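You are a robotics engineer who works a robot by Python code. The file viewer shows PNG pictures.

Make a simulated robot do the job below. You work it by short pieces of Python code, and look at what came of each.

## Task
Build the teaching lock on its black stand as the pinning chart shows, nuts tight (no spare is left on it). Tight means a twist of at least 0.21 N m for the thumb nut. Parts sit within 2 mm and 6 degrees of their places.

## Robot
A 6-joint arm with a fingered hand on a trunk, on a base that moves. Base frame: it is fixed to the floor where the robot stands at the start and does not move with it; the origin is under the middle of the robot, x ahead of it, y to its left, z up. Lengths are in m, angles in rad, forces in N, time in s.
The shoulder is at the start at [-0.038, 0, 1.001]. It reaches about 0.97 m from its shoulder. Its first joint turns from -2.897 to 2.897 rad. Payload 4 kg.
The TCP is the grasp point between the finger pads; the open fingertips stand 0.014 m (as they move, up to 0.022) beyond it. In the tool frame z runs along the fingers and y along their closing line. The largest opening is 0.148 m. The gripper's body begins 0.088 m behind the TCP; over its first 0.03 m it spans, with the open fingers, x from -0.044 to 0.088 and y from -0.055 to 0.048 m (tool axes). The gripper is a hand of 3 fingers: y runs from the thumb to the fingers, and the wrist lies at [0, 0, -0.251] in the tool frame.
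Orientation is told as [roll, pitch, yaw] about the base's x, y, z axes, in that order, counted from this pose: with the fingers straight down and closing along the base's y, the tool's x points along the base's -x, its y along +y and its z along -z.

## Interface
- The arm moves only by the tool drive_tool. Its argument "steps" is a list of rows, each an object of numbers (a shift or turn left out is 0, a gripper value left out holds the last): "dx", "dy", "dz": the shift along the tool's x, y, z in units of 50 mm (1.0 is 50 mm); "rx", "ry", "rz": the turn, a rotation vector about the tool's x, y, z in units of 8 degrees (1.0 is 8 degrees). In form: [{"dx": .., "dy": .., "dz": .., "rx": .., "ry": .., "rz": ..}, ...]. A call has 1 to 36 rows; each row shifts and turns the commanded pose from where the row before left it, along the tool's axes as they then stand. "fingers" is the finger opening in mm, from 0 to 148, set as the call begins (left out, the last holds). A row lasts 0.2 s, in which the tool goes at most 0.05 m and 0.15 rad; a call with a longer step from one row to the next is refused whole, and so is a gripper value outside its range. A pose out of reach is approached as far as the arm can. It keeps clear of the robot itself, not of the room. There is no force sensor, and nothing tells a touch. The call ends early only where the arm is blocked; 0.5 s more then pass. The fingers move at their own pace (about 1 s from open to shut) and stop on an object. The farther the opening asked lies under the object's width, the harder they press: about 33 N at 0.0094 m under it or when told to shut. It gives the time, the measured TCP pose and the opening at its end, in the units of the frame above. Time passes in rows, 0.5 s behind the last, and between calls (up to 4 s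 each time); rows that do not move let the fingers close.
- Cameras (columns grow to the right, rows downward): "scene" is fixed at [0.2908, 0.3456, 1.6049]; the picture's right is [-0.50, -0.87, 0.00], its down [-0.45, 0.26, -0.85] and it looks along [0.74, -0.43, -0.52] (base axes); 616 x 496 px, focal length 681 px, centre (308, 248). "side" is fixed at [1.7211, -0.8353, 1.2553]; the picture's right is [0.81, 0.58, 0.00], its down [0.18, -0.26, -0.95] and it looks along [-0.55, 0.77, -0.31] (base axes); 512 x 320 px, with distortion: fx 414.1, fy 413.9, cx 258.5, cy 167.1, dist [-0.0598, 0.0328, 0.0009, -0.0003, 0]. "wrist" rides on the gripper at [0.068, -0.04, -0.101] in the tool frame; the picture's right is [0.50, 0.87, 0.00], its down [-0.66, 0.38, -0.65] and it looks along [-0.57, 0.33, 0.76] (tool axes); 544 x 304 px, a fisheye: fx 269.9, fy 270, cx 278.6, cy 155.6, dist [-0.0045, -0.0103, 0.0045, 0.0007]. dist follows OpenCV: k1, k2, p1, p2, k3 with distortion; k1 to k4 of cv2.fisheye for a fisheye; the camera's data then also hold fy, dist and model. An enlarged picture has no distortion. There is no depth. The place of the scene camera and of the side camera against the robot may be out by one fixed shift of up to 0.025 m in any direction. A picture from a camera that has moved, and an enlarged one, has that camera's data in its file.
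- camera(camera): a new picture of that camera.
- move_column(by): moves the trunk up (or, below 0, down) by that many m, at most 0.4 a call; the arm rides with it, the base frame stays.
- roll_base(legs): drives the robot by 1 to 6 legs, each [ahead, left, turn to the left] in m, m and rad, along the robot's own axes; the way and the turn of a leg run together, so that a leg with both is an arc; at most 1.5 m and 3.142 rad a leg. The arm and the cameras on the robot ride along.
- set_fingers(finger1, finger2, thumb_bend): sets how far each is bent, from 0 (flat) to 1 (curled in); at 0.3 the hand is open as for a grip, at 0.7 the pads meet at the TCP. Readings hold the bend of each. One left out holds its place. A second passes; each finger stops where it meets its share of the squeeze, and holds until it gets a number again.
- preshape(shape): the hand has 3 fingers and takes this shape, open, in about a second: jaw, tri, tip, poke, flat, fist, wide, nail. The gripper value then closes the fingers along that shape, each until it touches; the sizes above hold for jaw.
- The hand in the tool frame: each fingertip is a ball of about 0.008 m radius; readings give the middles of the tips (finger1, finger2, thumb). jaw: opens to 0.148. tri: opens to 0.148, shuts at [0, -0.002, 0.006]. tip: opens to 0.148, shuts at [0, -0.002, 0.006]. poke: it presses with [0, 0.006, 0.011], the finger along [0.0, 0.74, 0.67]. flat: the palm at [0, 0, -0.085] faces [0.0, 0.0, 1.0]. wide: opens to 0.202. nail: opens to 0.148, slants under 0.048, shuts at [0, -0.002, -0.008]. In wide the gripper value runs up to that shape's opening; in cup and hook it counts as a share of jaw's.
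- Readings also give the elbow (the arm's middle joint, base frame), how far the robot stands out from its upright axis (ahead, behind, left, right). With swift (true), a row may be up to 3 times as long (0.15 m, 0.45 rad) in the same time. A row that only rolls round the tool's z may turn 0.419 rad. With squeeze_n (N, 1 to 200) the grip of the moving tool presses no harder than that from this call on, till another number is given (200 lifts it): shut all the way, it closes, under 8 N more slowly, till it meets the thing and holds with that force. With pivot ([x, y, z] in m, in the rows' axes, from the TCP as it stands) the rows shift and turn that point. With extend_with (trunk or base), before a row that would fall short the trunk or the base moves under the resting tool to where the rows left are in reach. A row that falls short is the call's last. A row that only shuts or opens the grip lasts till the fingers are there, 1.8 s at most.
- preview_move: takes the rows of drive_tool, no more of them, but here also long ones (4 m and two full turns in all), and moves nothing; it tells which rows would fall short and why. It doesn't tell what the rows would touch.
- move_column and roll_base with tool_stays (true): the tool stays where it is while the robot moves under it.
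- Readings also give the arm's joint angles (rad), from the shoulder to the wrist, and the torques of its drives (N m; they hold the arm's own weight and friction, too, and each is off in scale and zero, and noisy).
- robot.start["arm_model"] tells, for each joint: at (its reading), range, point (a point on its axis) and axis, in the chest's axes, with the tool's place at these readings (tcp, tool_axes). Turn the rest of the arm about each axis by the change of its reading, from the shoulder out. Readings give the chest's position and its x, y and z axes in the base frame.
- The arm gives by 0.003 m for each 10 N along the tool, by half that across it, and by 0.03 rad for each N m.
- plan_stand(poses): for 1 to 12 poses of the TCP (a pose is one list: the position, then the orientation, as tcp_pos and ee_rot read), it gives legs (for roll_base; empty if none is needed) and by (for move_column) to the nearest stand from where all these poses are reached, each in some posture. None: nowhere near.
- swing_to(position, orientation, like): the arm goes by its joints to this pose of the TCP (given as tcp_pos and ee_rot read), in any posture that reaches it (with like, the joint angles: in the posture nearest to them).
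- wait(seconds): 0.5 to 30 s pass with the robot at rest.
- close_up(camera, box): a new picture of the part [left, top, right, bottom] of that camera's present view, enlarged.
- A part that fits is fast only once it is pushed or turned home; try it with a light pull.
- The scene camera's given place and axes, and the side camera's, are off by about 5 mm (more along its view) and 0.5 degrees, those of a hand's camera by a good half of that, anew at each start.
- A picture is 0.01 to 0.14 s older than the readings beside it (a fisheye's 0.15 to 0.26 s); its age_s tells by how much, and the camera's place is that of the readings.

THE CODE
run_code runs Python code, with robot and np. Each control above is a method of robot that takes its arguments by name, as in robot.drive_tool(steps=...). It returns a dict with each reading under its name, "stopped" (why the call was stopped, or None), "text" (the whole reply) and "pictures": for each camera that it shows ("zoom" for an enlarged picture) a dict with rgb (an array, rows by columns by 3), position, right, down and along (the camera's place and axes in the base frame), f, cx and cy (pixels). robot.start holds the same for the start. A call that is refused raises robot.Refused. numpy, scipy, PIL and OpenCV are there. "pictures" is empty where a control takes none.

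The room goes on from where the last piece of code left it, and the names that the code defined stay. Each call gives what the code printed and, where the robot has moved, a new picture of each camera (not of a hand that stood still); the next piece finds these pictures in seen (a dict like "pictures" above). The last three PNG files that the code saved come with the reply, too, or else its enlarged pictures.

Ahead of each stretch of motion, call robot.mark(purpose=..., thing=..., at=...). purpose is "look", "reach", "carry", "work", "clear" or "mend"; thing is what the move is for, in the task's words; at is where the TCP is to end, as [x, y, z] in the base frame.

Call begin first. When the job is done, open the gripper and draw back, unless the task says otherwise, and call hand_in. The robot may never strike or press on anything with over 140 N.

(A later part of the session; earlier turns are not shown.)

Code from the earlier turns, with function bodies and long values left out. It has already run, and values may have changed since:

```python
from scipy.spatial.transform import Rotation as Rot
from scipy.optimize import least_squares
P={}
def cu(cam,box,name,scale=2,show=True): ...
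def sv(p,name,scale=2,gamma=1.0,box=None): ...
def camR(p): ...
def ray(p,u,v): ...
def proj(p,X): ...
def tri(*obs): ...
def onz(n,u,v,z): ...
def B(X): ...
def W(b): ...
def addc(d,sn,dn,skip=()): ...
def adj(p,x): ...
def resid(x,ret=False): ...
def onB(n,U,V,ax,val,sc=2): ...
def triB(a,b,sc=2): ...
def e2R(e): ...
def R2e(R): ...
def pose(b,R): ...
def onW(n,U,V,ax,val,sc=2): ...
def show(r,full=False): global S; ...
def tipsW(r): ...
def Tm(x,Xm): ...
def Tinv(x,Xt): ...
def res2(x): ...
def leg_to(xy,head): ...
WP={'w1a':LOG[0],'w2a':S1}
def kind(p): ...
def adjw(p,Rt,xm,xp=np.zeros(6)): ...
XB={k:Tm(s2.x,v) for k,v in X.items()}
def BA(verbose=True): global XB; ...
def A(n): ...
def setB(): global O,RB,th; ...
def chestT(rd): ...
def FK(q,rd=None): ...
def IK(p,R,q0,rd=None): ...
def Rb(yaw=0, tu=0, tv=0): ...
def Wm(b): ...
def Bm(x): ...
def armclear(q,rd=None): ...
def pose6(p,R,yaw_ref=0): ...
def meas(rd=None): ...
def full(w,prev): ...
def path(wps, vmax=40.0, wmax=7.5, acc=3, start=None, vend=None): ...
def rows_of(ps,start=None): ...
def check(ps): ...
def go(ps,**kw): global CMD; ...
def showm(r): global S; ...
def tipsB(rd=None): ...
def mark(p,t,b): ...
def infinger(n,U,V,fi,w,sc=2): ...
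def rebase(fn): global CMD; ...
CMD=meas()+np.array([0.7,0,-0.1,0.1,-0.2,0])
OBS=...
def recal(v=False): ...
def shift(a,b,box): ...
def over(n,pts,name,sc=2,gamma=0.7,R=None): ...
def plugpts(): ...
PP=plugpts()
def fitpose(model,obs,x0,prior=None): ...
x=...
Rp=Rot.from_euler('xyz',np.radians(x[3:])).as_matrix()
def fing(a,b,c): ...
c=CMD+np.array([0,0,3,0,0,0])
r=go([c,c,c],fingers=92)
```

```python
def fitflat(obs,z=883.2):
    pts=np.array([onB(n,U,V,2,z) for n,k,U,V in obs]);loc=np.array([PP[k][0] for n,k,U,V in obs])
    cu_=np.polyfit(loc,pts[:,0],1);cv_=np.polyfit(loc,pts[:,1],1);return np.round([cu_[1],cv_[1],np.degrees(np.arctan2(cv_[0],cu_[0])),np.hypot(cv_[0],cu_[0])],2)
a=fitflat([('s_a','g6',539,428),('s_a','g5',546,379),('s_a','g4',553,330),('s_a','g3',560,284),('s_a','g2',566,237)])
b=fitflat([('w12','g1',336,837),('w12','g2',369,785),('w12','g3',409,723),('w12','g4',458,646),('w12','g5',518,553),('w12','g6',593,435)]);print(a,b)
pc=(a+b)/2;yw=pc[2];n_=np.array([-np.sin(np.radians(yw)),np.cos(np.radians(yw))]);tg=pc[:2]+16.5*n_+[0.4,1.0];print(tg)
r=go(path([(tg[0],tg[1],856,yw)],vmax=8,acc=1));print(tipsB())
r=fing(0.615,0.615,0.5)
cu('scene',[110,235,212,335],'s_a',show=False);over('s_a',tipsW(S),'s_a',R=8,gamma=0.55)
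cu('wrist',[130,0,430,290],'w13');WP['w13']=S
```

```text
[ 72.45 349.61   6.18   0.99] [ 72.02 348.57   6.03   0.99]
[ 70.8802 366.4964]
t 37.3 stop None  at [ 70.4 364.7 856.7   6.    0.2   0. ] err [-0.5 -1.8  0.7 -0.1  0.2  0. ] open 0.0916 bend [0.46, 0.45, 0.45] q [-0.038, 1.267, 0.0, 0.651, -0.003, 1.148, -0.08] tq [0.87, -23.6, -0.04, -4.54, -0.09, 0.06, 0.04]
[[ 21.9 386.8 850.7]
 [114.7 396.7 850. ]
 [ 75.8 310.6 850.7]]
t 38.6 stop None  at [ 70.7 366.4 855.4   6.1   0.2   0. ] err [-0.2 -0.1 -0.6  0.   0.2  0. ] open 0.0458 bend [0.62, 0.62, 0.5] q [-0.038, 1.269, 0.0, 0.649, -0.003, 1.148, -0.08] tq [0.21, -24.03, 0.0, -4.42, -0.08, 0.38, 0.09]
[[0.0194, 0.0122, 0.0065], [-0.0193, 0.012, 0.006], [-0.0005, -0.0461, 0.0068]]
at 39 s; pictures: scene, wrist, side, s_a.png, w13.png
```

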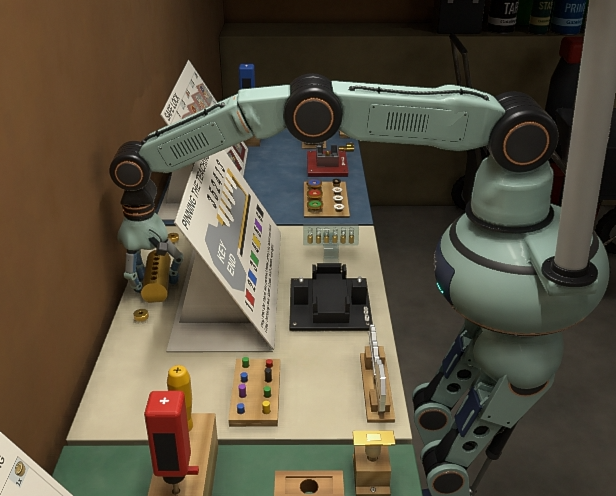

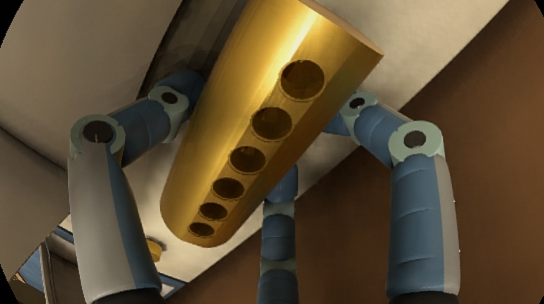

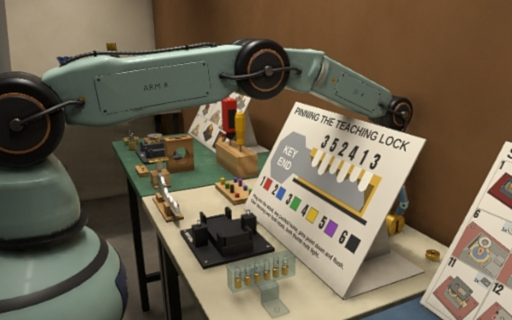

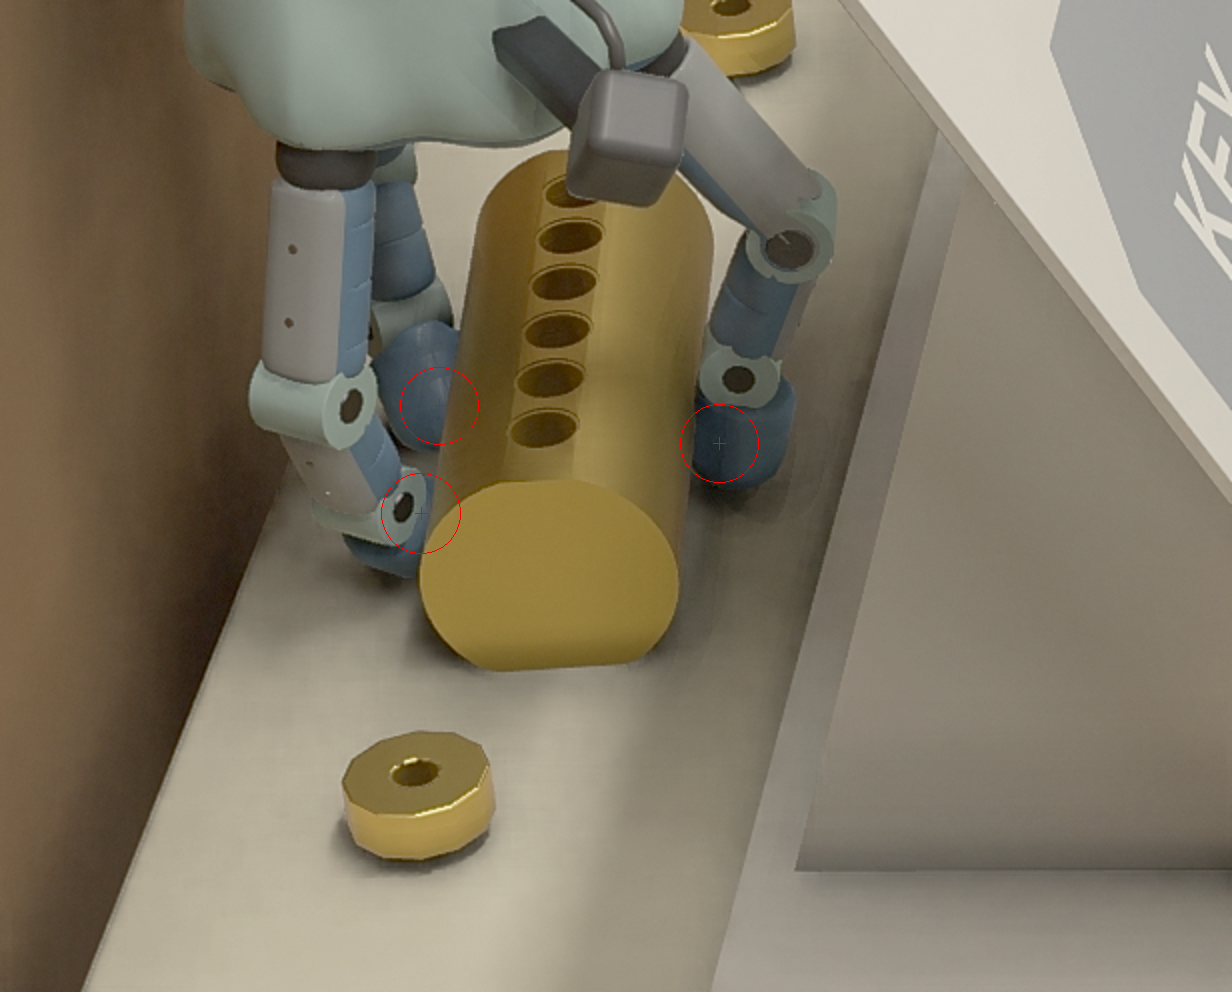

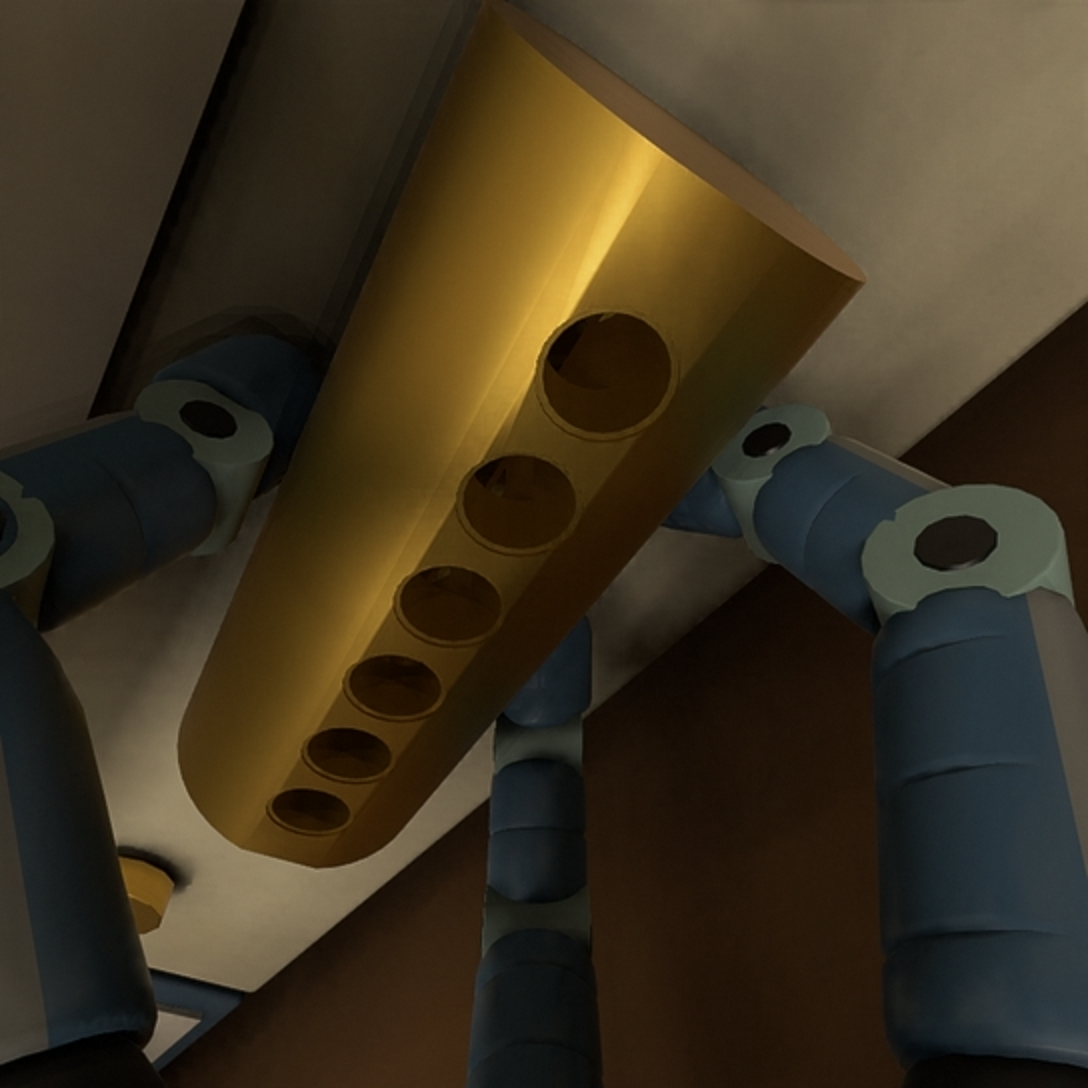

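```python
S13=S
mark('carry','plug',(0,-17,886))
r=go([CMD+np.array([0,0,d,0,0,0]) for d in (2,5,8)]);print(r['fingertips'])
cu('scene',[110,235,212,335],'s_a',show=False);over('s_a',tipsW(S),'s_a',R=8,gamma=0.55)
p=cu('wrist',[130,0,430,290],'w14');WP['w14']=S
```

```text
t 39.7 stop None  at [ 69.8 367.6 864.2   6.1   0.3   0. ] err [-1.   1.1  0.2  0.   0.3  0. ] open 0.046 bend [0.63, 0.63, 0.49] q [-0.038, 1.255, 0.0, 0.653, -0.003, 1.155, -0.08] tq [0.11, -26.17, 0.1, -5.79, -0.05, 0.27, 0.04]
[[0.0184, 0.011, 0.0064], [-0.0194, 0.0115, 0.004], [0.0001, -0.0471, 0.0057]]
at 40 s; pictures: scene, wrist, side, s_a.png, w14.png
```

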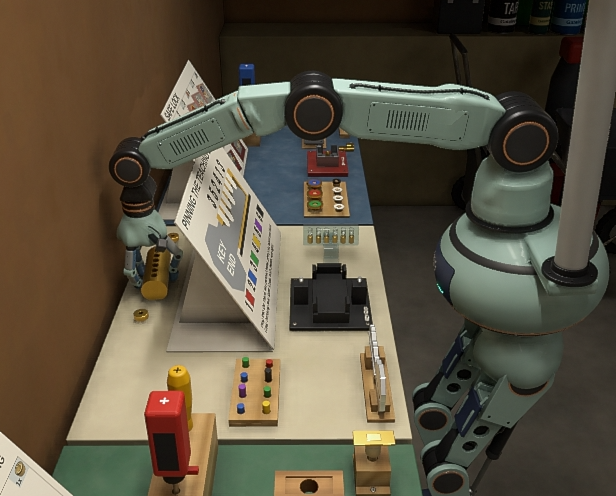

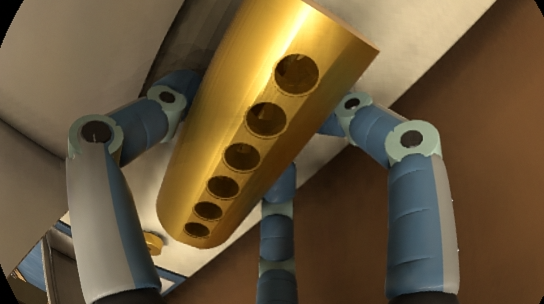

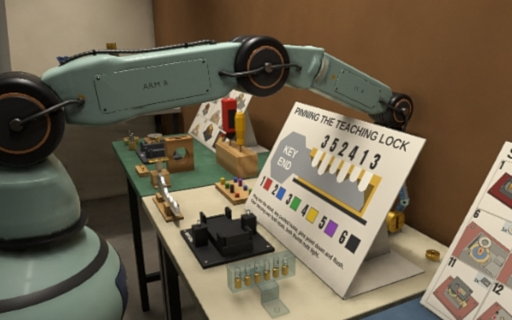

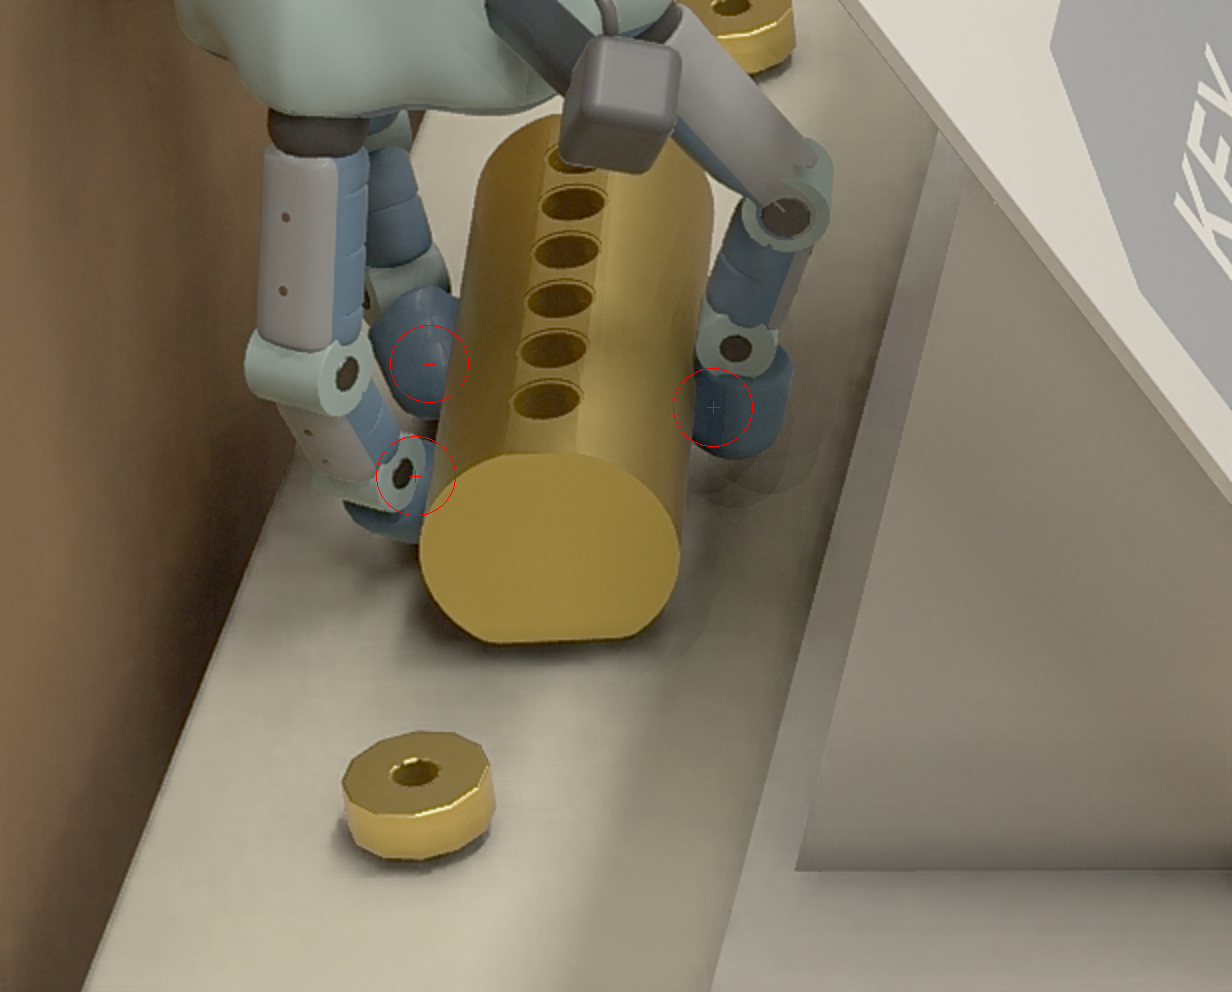

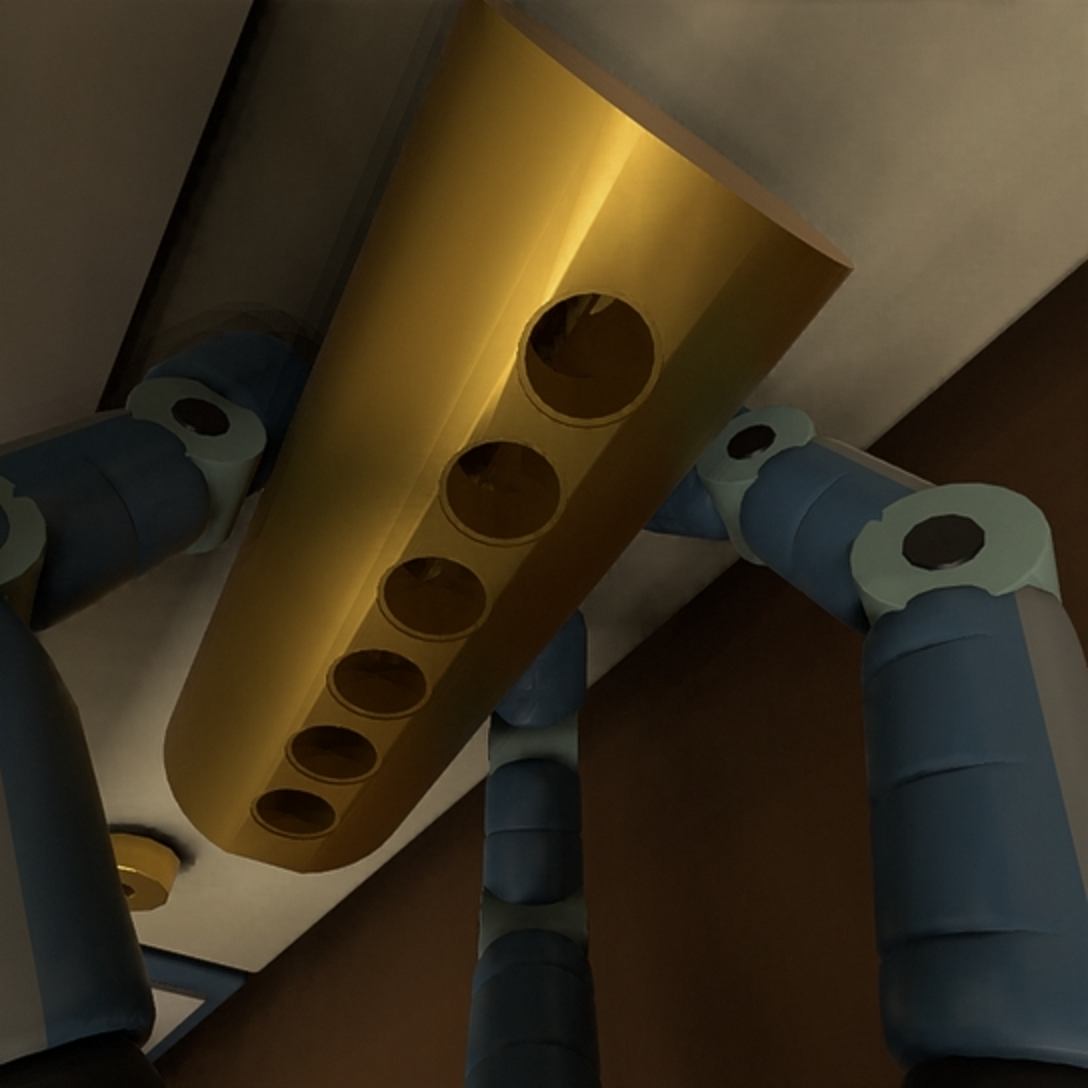

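```python
r=go(path([(70,364,905)],vmax=14,acc=2));print(r['fingertips'])
p=cu('wrist',[130,0,430,290],'w15');WP['w15']=S
print(shift(P['w14'],p,(255,140,335,218)),shift(P['w14'],p,(122,358,195,422)))
```

```text
t 40.9 stop None  at [ 68.4 363.4 906.2   6.1   0.1   0.1] err [-1.6 -0.6  1.2  0.   0.1  0.1] open 0.046 bend [0.63, 0.63, 0.49] q [-0.04, 1.176, 0.0, 0.696, -0.002, 1.196, -0.08] tq [-0.26, -27.02, -0.16, -5.69, -0.06, 0.06, 0.11]
[[0.0184, 0.011, 0.0064], [-0.0194, 0.0115, 0.004], [0.0001, -0.0471, 0.0057]]
(0, 0, 1.0) (0, 0, 0.99)
at 41 s; pictures: scene, wrist, side, w15.png
```

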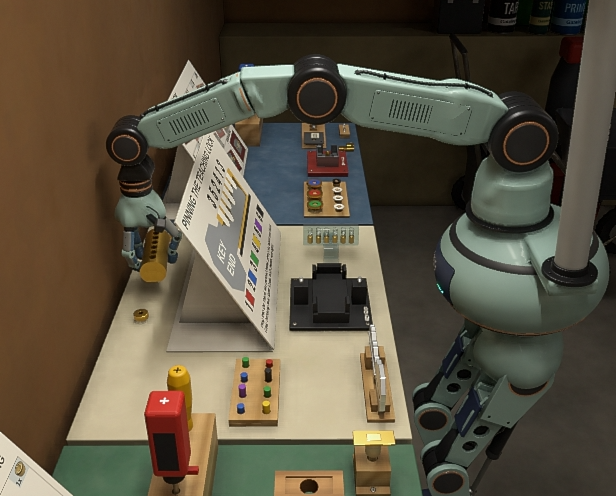

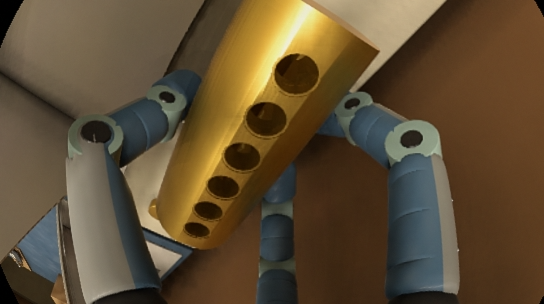

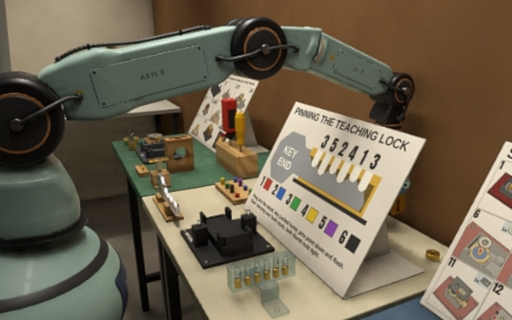

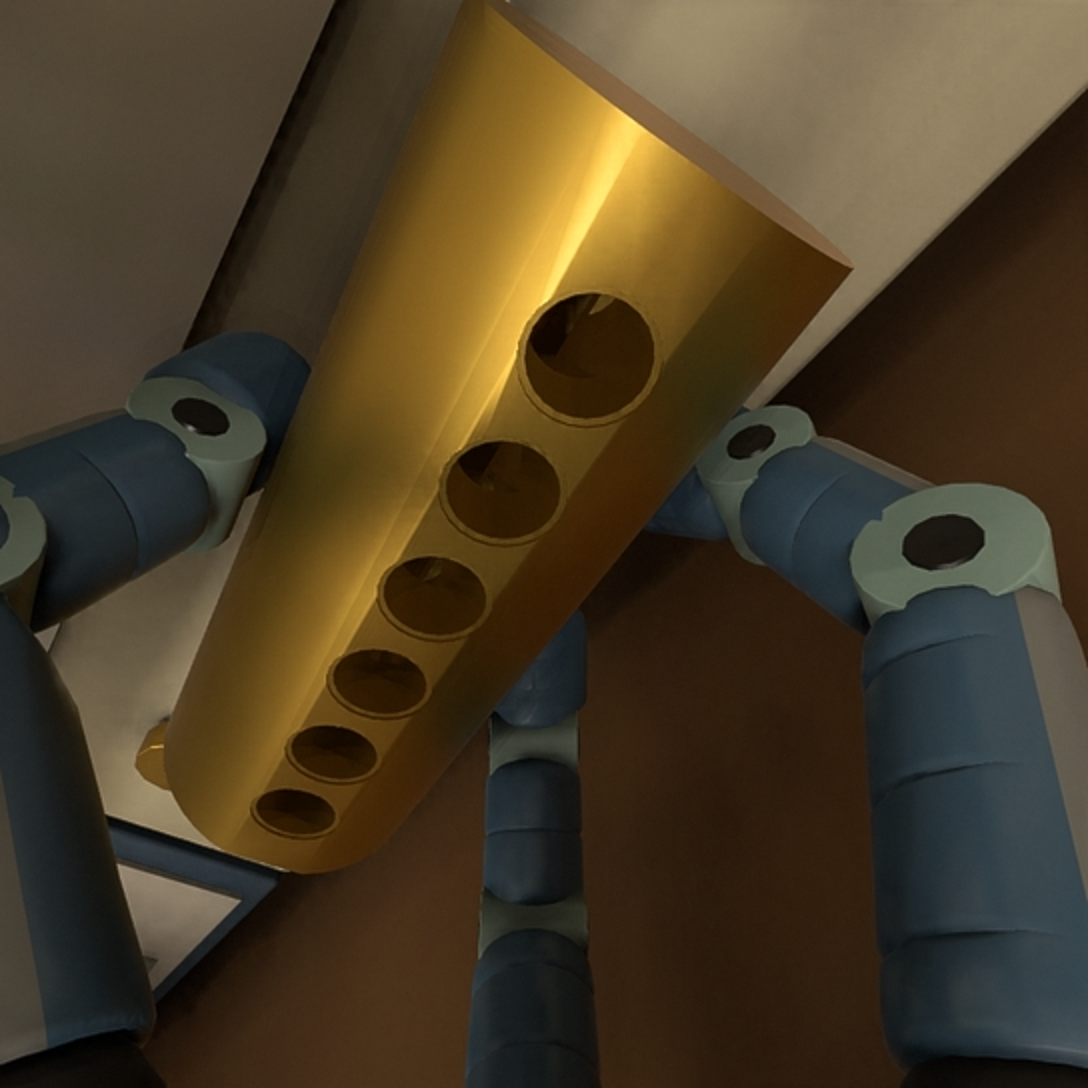

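```python
ps=path([(69,361,1000,6,2,0),(67,353,1075,6,4,0),(64,333,1130,7,6,0),(58,288,1156,16,6,0),(45,200,1150,55,3,0),(25,100,1085,112,0,0),(5,10,985,166,0,0),(0,-17.5,922,180,0,0)],vmax=36,wmax=8.2,acc=3)
print(len(ps));check(ps[::3]+ps[-1:]);pv=robot.preview_move(steps=rows_of(ps))['text'];print(pv)
if 'every row is in reach' in pv:
    r=go(ps);print(r['fingertips'])
    p=cu('wrist',[130,0,430,290],'w16');WP['w16']=S;S16=S
    print(shift(P['w14'],p,(255,140,335,218)),shift(P['w14'],p,(122,358,195,422)))
    cu('scene',[279,232,381,334],'s_16',show=False);sv(P['s_16'],'s_16',2,0.6)
    cu('side',[180,180,278,268],'d_16',show=False);sv(P['d_16'],'d_16',2,0.6)
```

```text
31
[ 70.  363.9 916.7   6.1   0.2   0. ] [-0.04  1.15  0.71 -0.    1.2  -0.08]  99
[  68.8  360.4 1009.8    6.     2.2    0. ] [-0.04  0.99  0.77 -0.    1.27 -0.07]  177
[  65.3  342.4 1112.7    6.4    5.5    0. ] [-0.05  0.79  0.86 -0.01  1.32 -0.07]  266
[  55.   266.6 1155.7   23.     5.8    0. ] [-0.08  0.51  1.25 -0.01  1.21 -0.34]  302
[  47.6  215.8 1152.    46.8    3.6    0. ] [-0.09  0.39  1.45 -0.01  1.16 -0.73]  303
[  39.6  170.5 1140.3   70.6    1.9    0. ] [-0.12  0.3   1.62 -0.01  1.11 -1.12]  301
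[  31.3  129.5 1110.6   94.5    0.4    0. ] [-0.14  0.25  1.8  -0.01  1.02 -1.51]  286
[  22.7   89.3 1076.   118.4    0.     0. ] [-0.17  0.21  1.97 -0.02  0.89 -1.9 ]  277
[  13.8   50.5 1038.9  142.2    0.     0. ] [-0.21  0.19  2.13 -0.02  0.75 -2.27]  275
[  4.9   9.7 984.6 166.1   0.    0. ] [-0.26  0.23  2.3  -0.04  0.54 -2.63]  276
[  0.  -17.5 922.  180.    0.    0. ] [-0.29  0.36  2.4  -0.07  0.31 -2.8 ]  279
[  0.  -17.5 922.  180.    0.    0. ] [-0.29  0.36  2.4  -0.07  0.31 -2.8 ]  279
every row is in reach
fingertips at the last pose, as now bent (base frame): [[1.21, -0.275, 0.917], [1.177, -0.256, 0.918], [1.222, -0.215, 0.917]]
t 47.5 stop None  at [ -0.2 -17.1 924.3 180.    0.2  -0.2] err [-0.2  0.4  2.3 -0.   0.2 -0.2] open 0.0491 bend [0.6, 0.61, 0.49] q [-0.286, 0.354, 0.0, 2.403, -0.08, 0.312, -2.791] tq [0.47, -11.06, -0.22, -1.82, -0.02, 0.03, 0.01]
[[0.0221, 0.0128, 0.006], [-0.0214, 0.0111, 0.0054], [0.0001, -0.0471, 0.0057]]
(12, 12, 0.29) (12, 12, 0.35)
at 47 s; pictures: scene, wrist, side, w16.png, s_16.png, d_16.png
```

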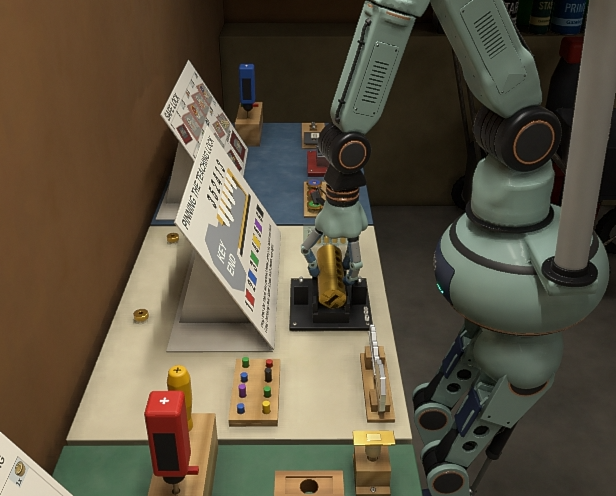

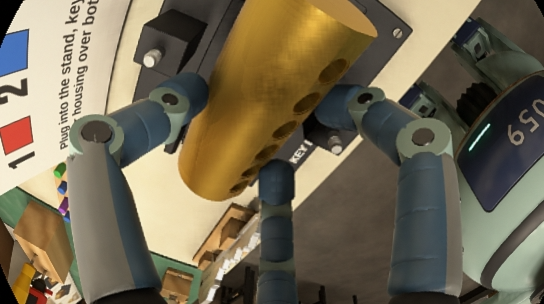

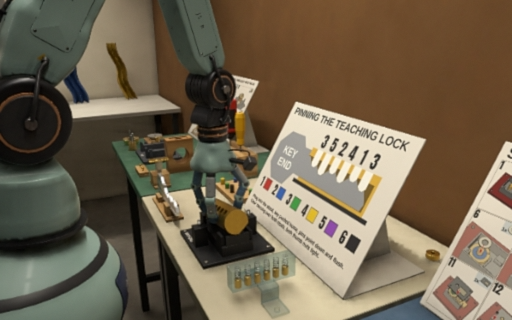

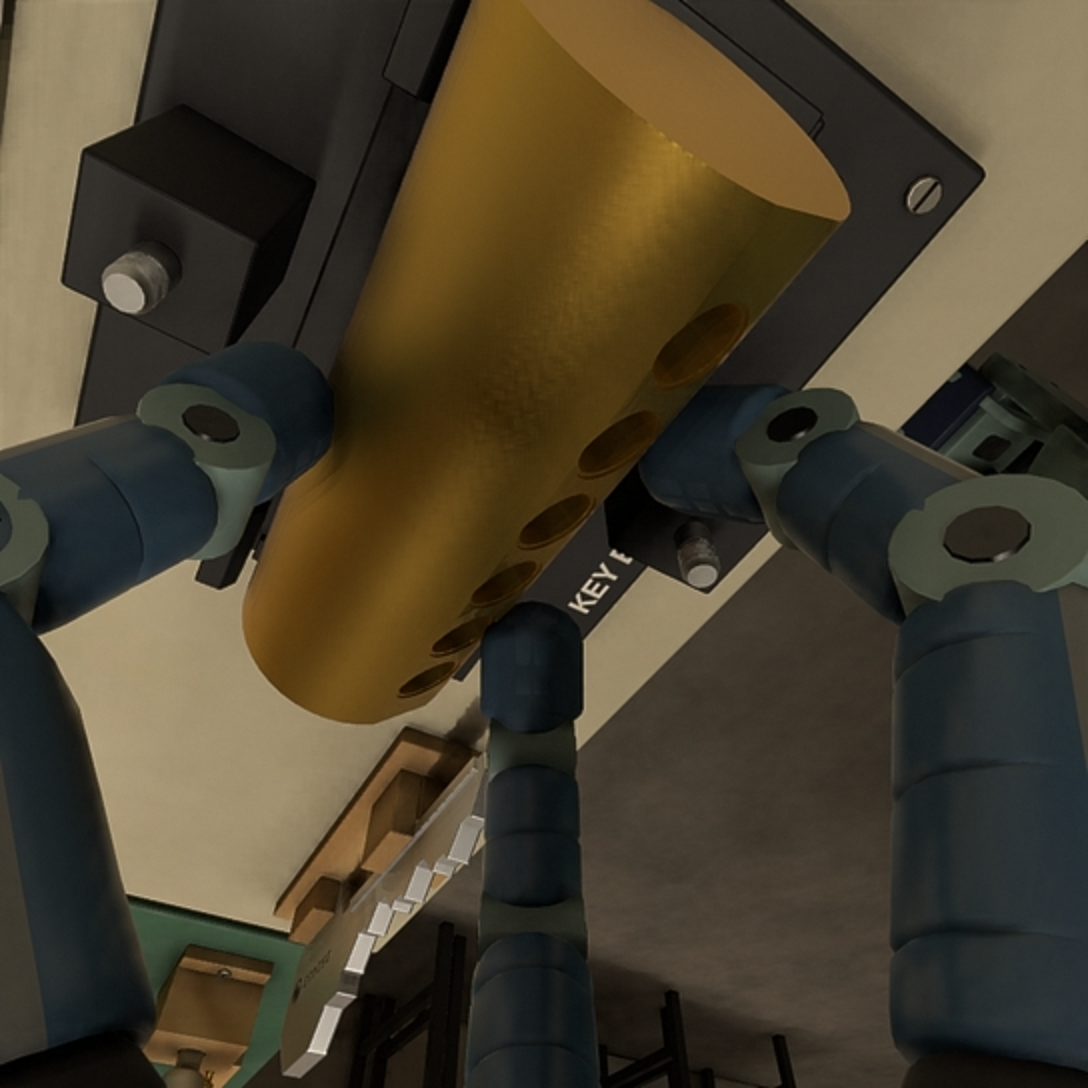

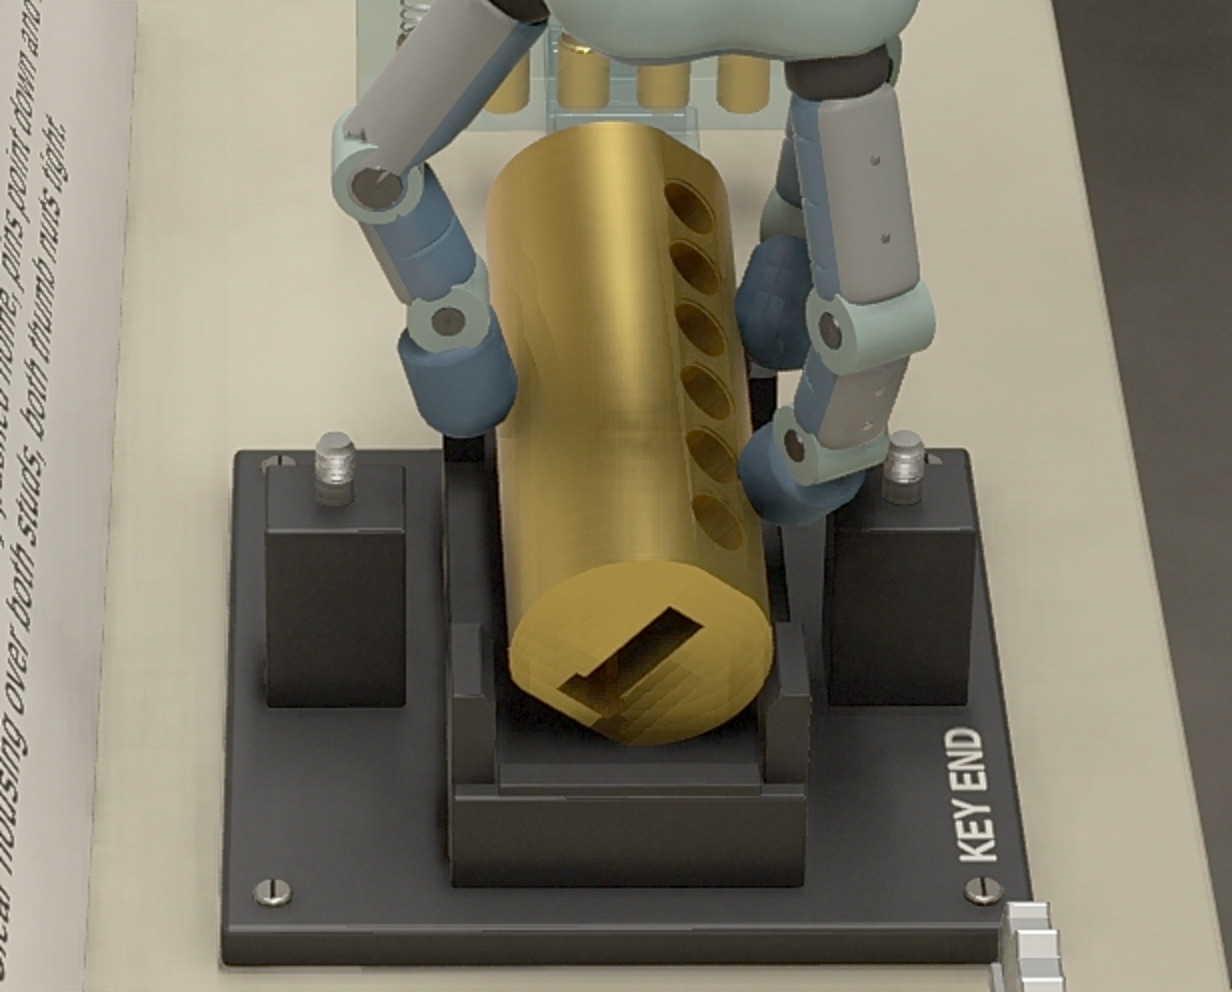

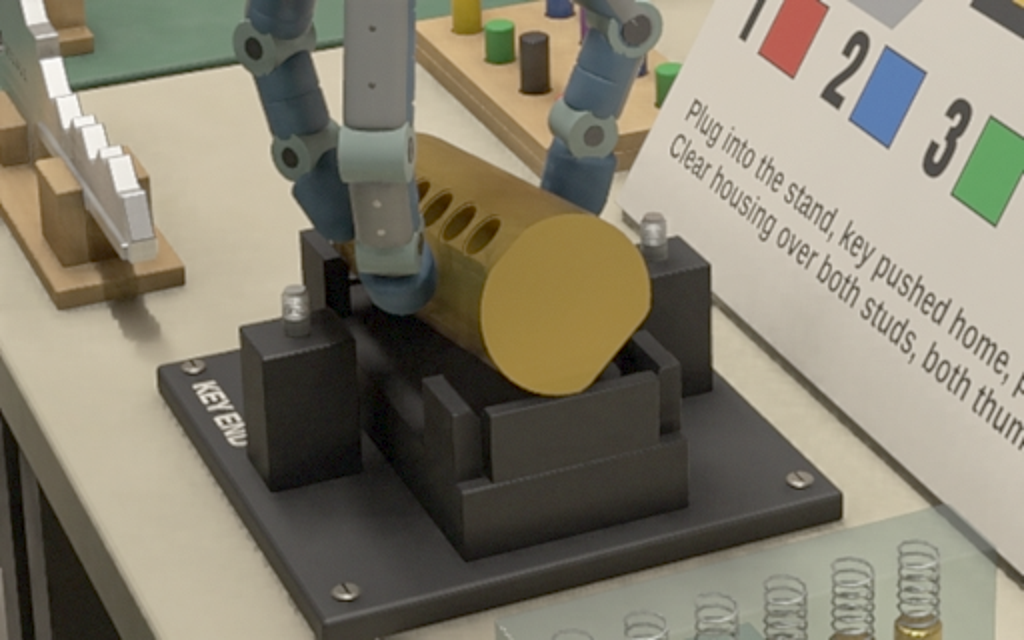

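```python
PP.update({'kTA':np.array([62.5,-4.1,13.3]),'kTB':np.array([62.5,4.1,13.3]),'kBA':np.array([62.5,-6.1,-16.5]),'kBB':np.array([62.5,6.1,-16.5])})
obs=[('s_16','g6',690,205),('s_16','g5',695,266),('s_16','g4',701,328),('s_16','g3',707,391),('s_16','g2',713,456),('s_16','g1',719,521),('s_16','kTA',669,607,3),('s_16','kTB',704,627,3),('s_16','kBA',557,689,3),
('d_16','g6',483,235),('d_16','g5',459,222),('d_16','g4',437,209),('d_16','bB',583,390,5),('d_16','bA',640,327,5)]
x=fitpose(PP,obs,[0,0,905,-45,8,180])
obsw=[('w16','g6',701,346),('w16','g5',619,444),('w16','g4',557,521),('w16','g3',506,584),('w16','g1',426,680),('w16','tB',838,220,5),('w16','tA',778,205,8)]
x2=fitpose(PP,obsw,x)
Rp=Rot.from_euler('xyz',np.radians(x[3:])).as_matrix()
print('axis ends',x[:3]+Rp@[62.5,0,0],x[:3]+Rp@[-62.5,0,0]);print(tipsB())
print(np.round(proj(A('w16'),np.array([XB['studB'],XB['studF'],XB['scrEF']]))*2), P['w16']['age_s'],P['s_16']['age_s'])
```

```text
pose [  4.7  -0.8 905.1 -38.5  10.4 181.2] res [ 0.1  0.1  0.3 -0.   0.1  0.  -0.2  0.2 -0.3  0.1 -0.4  0.6  0.3 -0.4 -0.3 -0.9  1.1 -0.1  0.1 -0.1  0.2 -0.1 -0.3  0.3 -0.5  0.5  2.  -3.1]
pose [  1.5  -3.9 906.  -41.6   8.9 180.5] res [-0.6  0.5  0.7 -0.2  0.  -0.1 -0.3 -0.1  0.1  0.1  0.2 -0.2  0.3 -0.4]
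axis ends [-56.7976  -2.0964 893.8138] [ 66.124    0.4974 916.3648]
[[ 21.9 -29.9 918.4]
 [-21.6 -28.2 918.8]
 [ -0.1  30.  918.7]]
[[107. 267.]
 [694. 559.]
 [917. 179.]] 0.167 0.111
at 47 s; pictures: none, as the robot has not moved
```

```python
mark('mend','plug',(-10,-17.5,917))
r=go([np.r_[-1,-17.5,920,180,0,0],np.r_[-4,-17.5,919,180,0,0],np.r_[-7.5,-17.5,918,180,0,0],np.r_[-10.5,-17.5,917,180,0,0],np.r_[-10.5,-17.5,917,180,0,0]]);print(r['fingertips'],tipsB())
def two(tag,sb=(279,232,381,334),db=(180,180,278,268),g=0.6):
    cu('scene',list(sb),'s_'+tag,show=False);sv(P['s_'+tag],'s_'+tag,2,g)
    cu('side',list(db),'d_'+tag,show=False);sv(P['d_'+tag],'d_'+tag,2,g)
two('17')
```

```text
t 49.0 stop None  at [-10.  -19.5 918.9 179.7  -0.1  -0.1] err [ 0.5 -2.   1.9 -0.3 -0.1 -0.1] open 0.0527 bend [0.58, 0.62, 0.52] q [-0.318, 0.374, 0.0, 2.391, -0.087, 0.307, -2.751] tq [0.66, -11.49, -0.15, -2.54, -0.13, -0.72, 0.02]
[[0.0277, 0.0112, 0.0053], [-0.0206, 0.0117, 0.0064], [-0.0002, -0.0494, 0.009]] [[ 17.7 -30.9 913.7]
 [-30.6 -31.1 912.5]
 [ -9.9  29.9 909.9]]
at 49 s; pictures: scene, wrist, side, s_17.png, d_17.png
```

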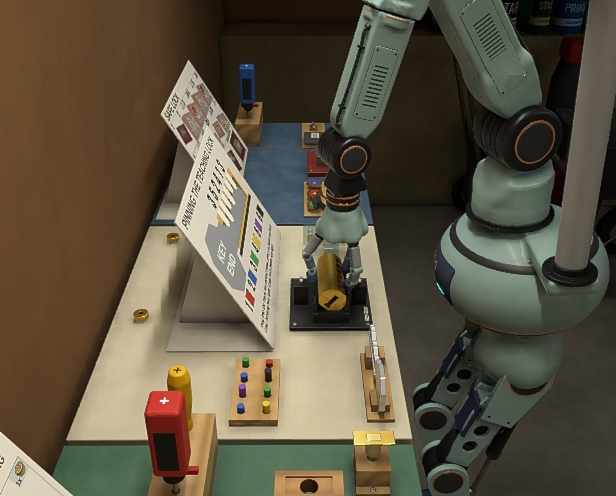

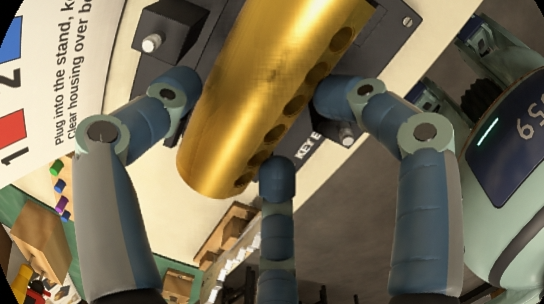

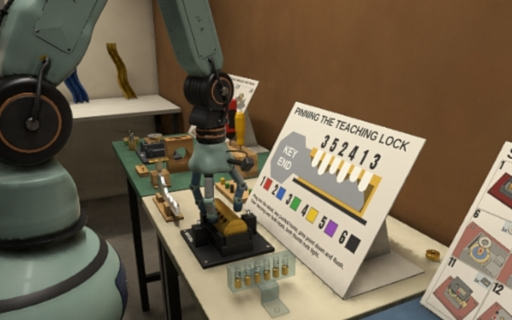

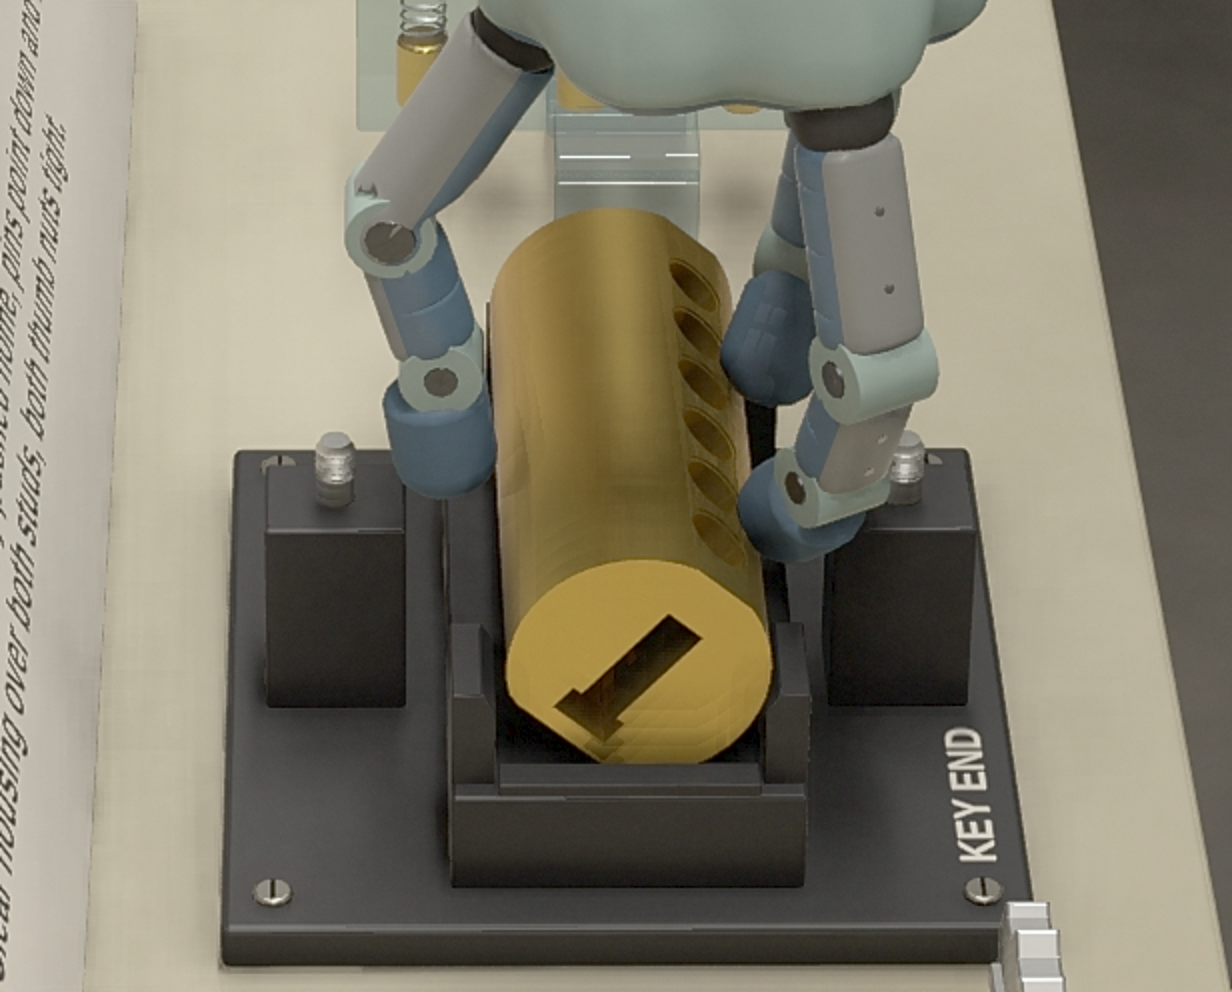

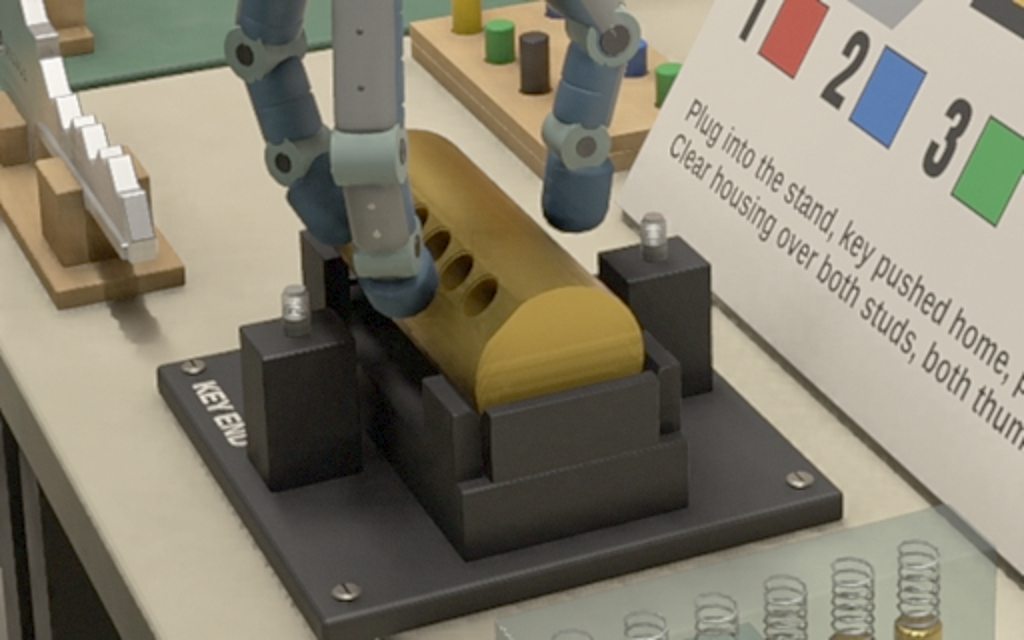

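```python
obs=[('s_17','g6',694,285),('s_17','g5',699,333),('s_17','g4',704,383),('s_17','g3',709,434),('s_17','g2',714,486),('s_17','g1',720,540),('s_17','kTA',668,614,3),('s_17','kTB',702,637,3),('s_17','kBA',554,705,3),('s_17','kBB',603,741,3),
('d_17','g6',480,296),('d_17','g5',458,271),('d_17','g4',437,246)]
x=fitpose(PP,obs,[0,0,895,-38,0,180]);xp=x
Rp=Rot.from_euler('xyz',np.radians(x[3:])).as_matrix()
for i in range(1,7): print(i,np.round(x[:3]+Rp@PP['g%d'%i],1))
cu('wrist',[130,0,430,290],'w17');WP['w17']=S;S17=S
print(np.round(proj(A('w17'),np.array([XB['studB'],XB['studF'],XB['scrEF']]))*2))
```

```text
pose [  0.2  -0.7 894.7 -41.1   0.3 180.5] res [-0.1 -0.3 -0.1  0.1 -0.2  0.1 -0.2  0.1 -0.1  0.2 -0.4  0.   0.4 -0.2 -0.2 -0.1  0.4  0.1 -0.  -0.6  0.3 -0.2 -0.5 -0.  -1.5  0.6]
1 [-46.1 -16.9 912.6]
2 [-28.2 -16.7 912.7]
3 [-10.3 -16.6 912.8]
4 [  7.6 -16.4 912.9]
5 [ 25.5 -16.2 912.9]
6 [ 43.4 -16.1 913. ]
[[103. 211.]
 [738. 538.]
 [974. 129.]]
at 49 s; pictures: w17.png
```

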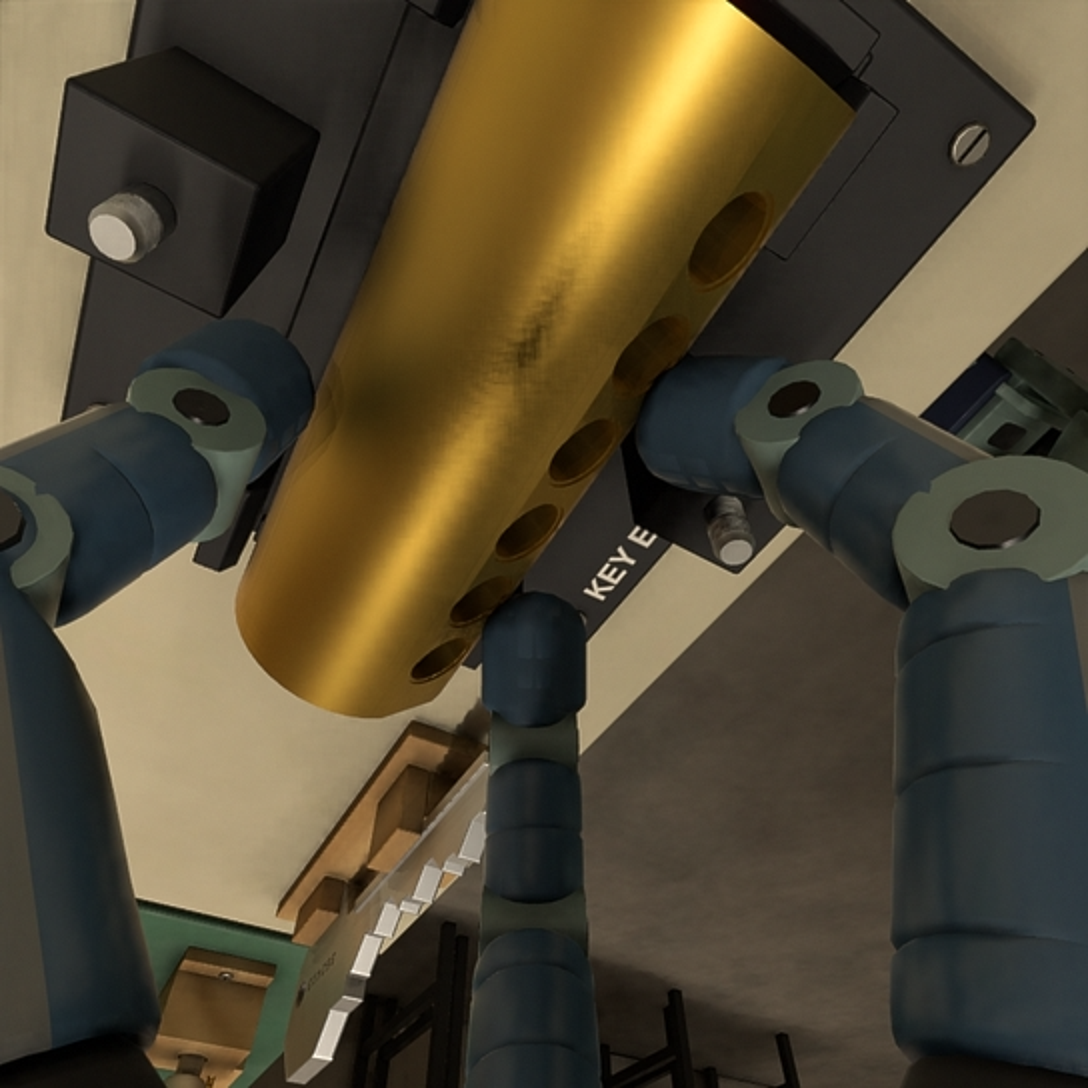

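```python
OBS+=[('w17','studB',112,236,2),('w17','studF',736,550,2),('w17','scrEF',970,145,2),('w17','postB_EB',65,80,3),('w17','postB_EF',259,182,3),('w17','postB_KF',222,316,3),
('w16','studB',123,292,2),('w16','studF',701,574,2),('w16','scrEF',924,195,2),('w16','postB_EB',83,150,3),('w16','postB_EF',254,245,3)]
OBS=[o for o in OBS if not(o[0]=='w2a' and o[1]=='postB_EF')]
import inspect,re
src=inspect.getsource(BA) if False else None
```

```text
at 49 s; pictures: none, as the robot has not moved
```

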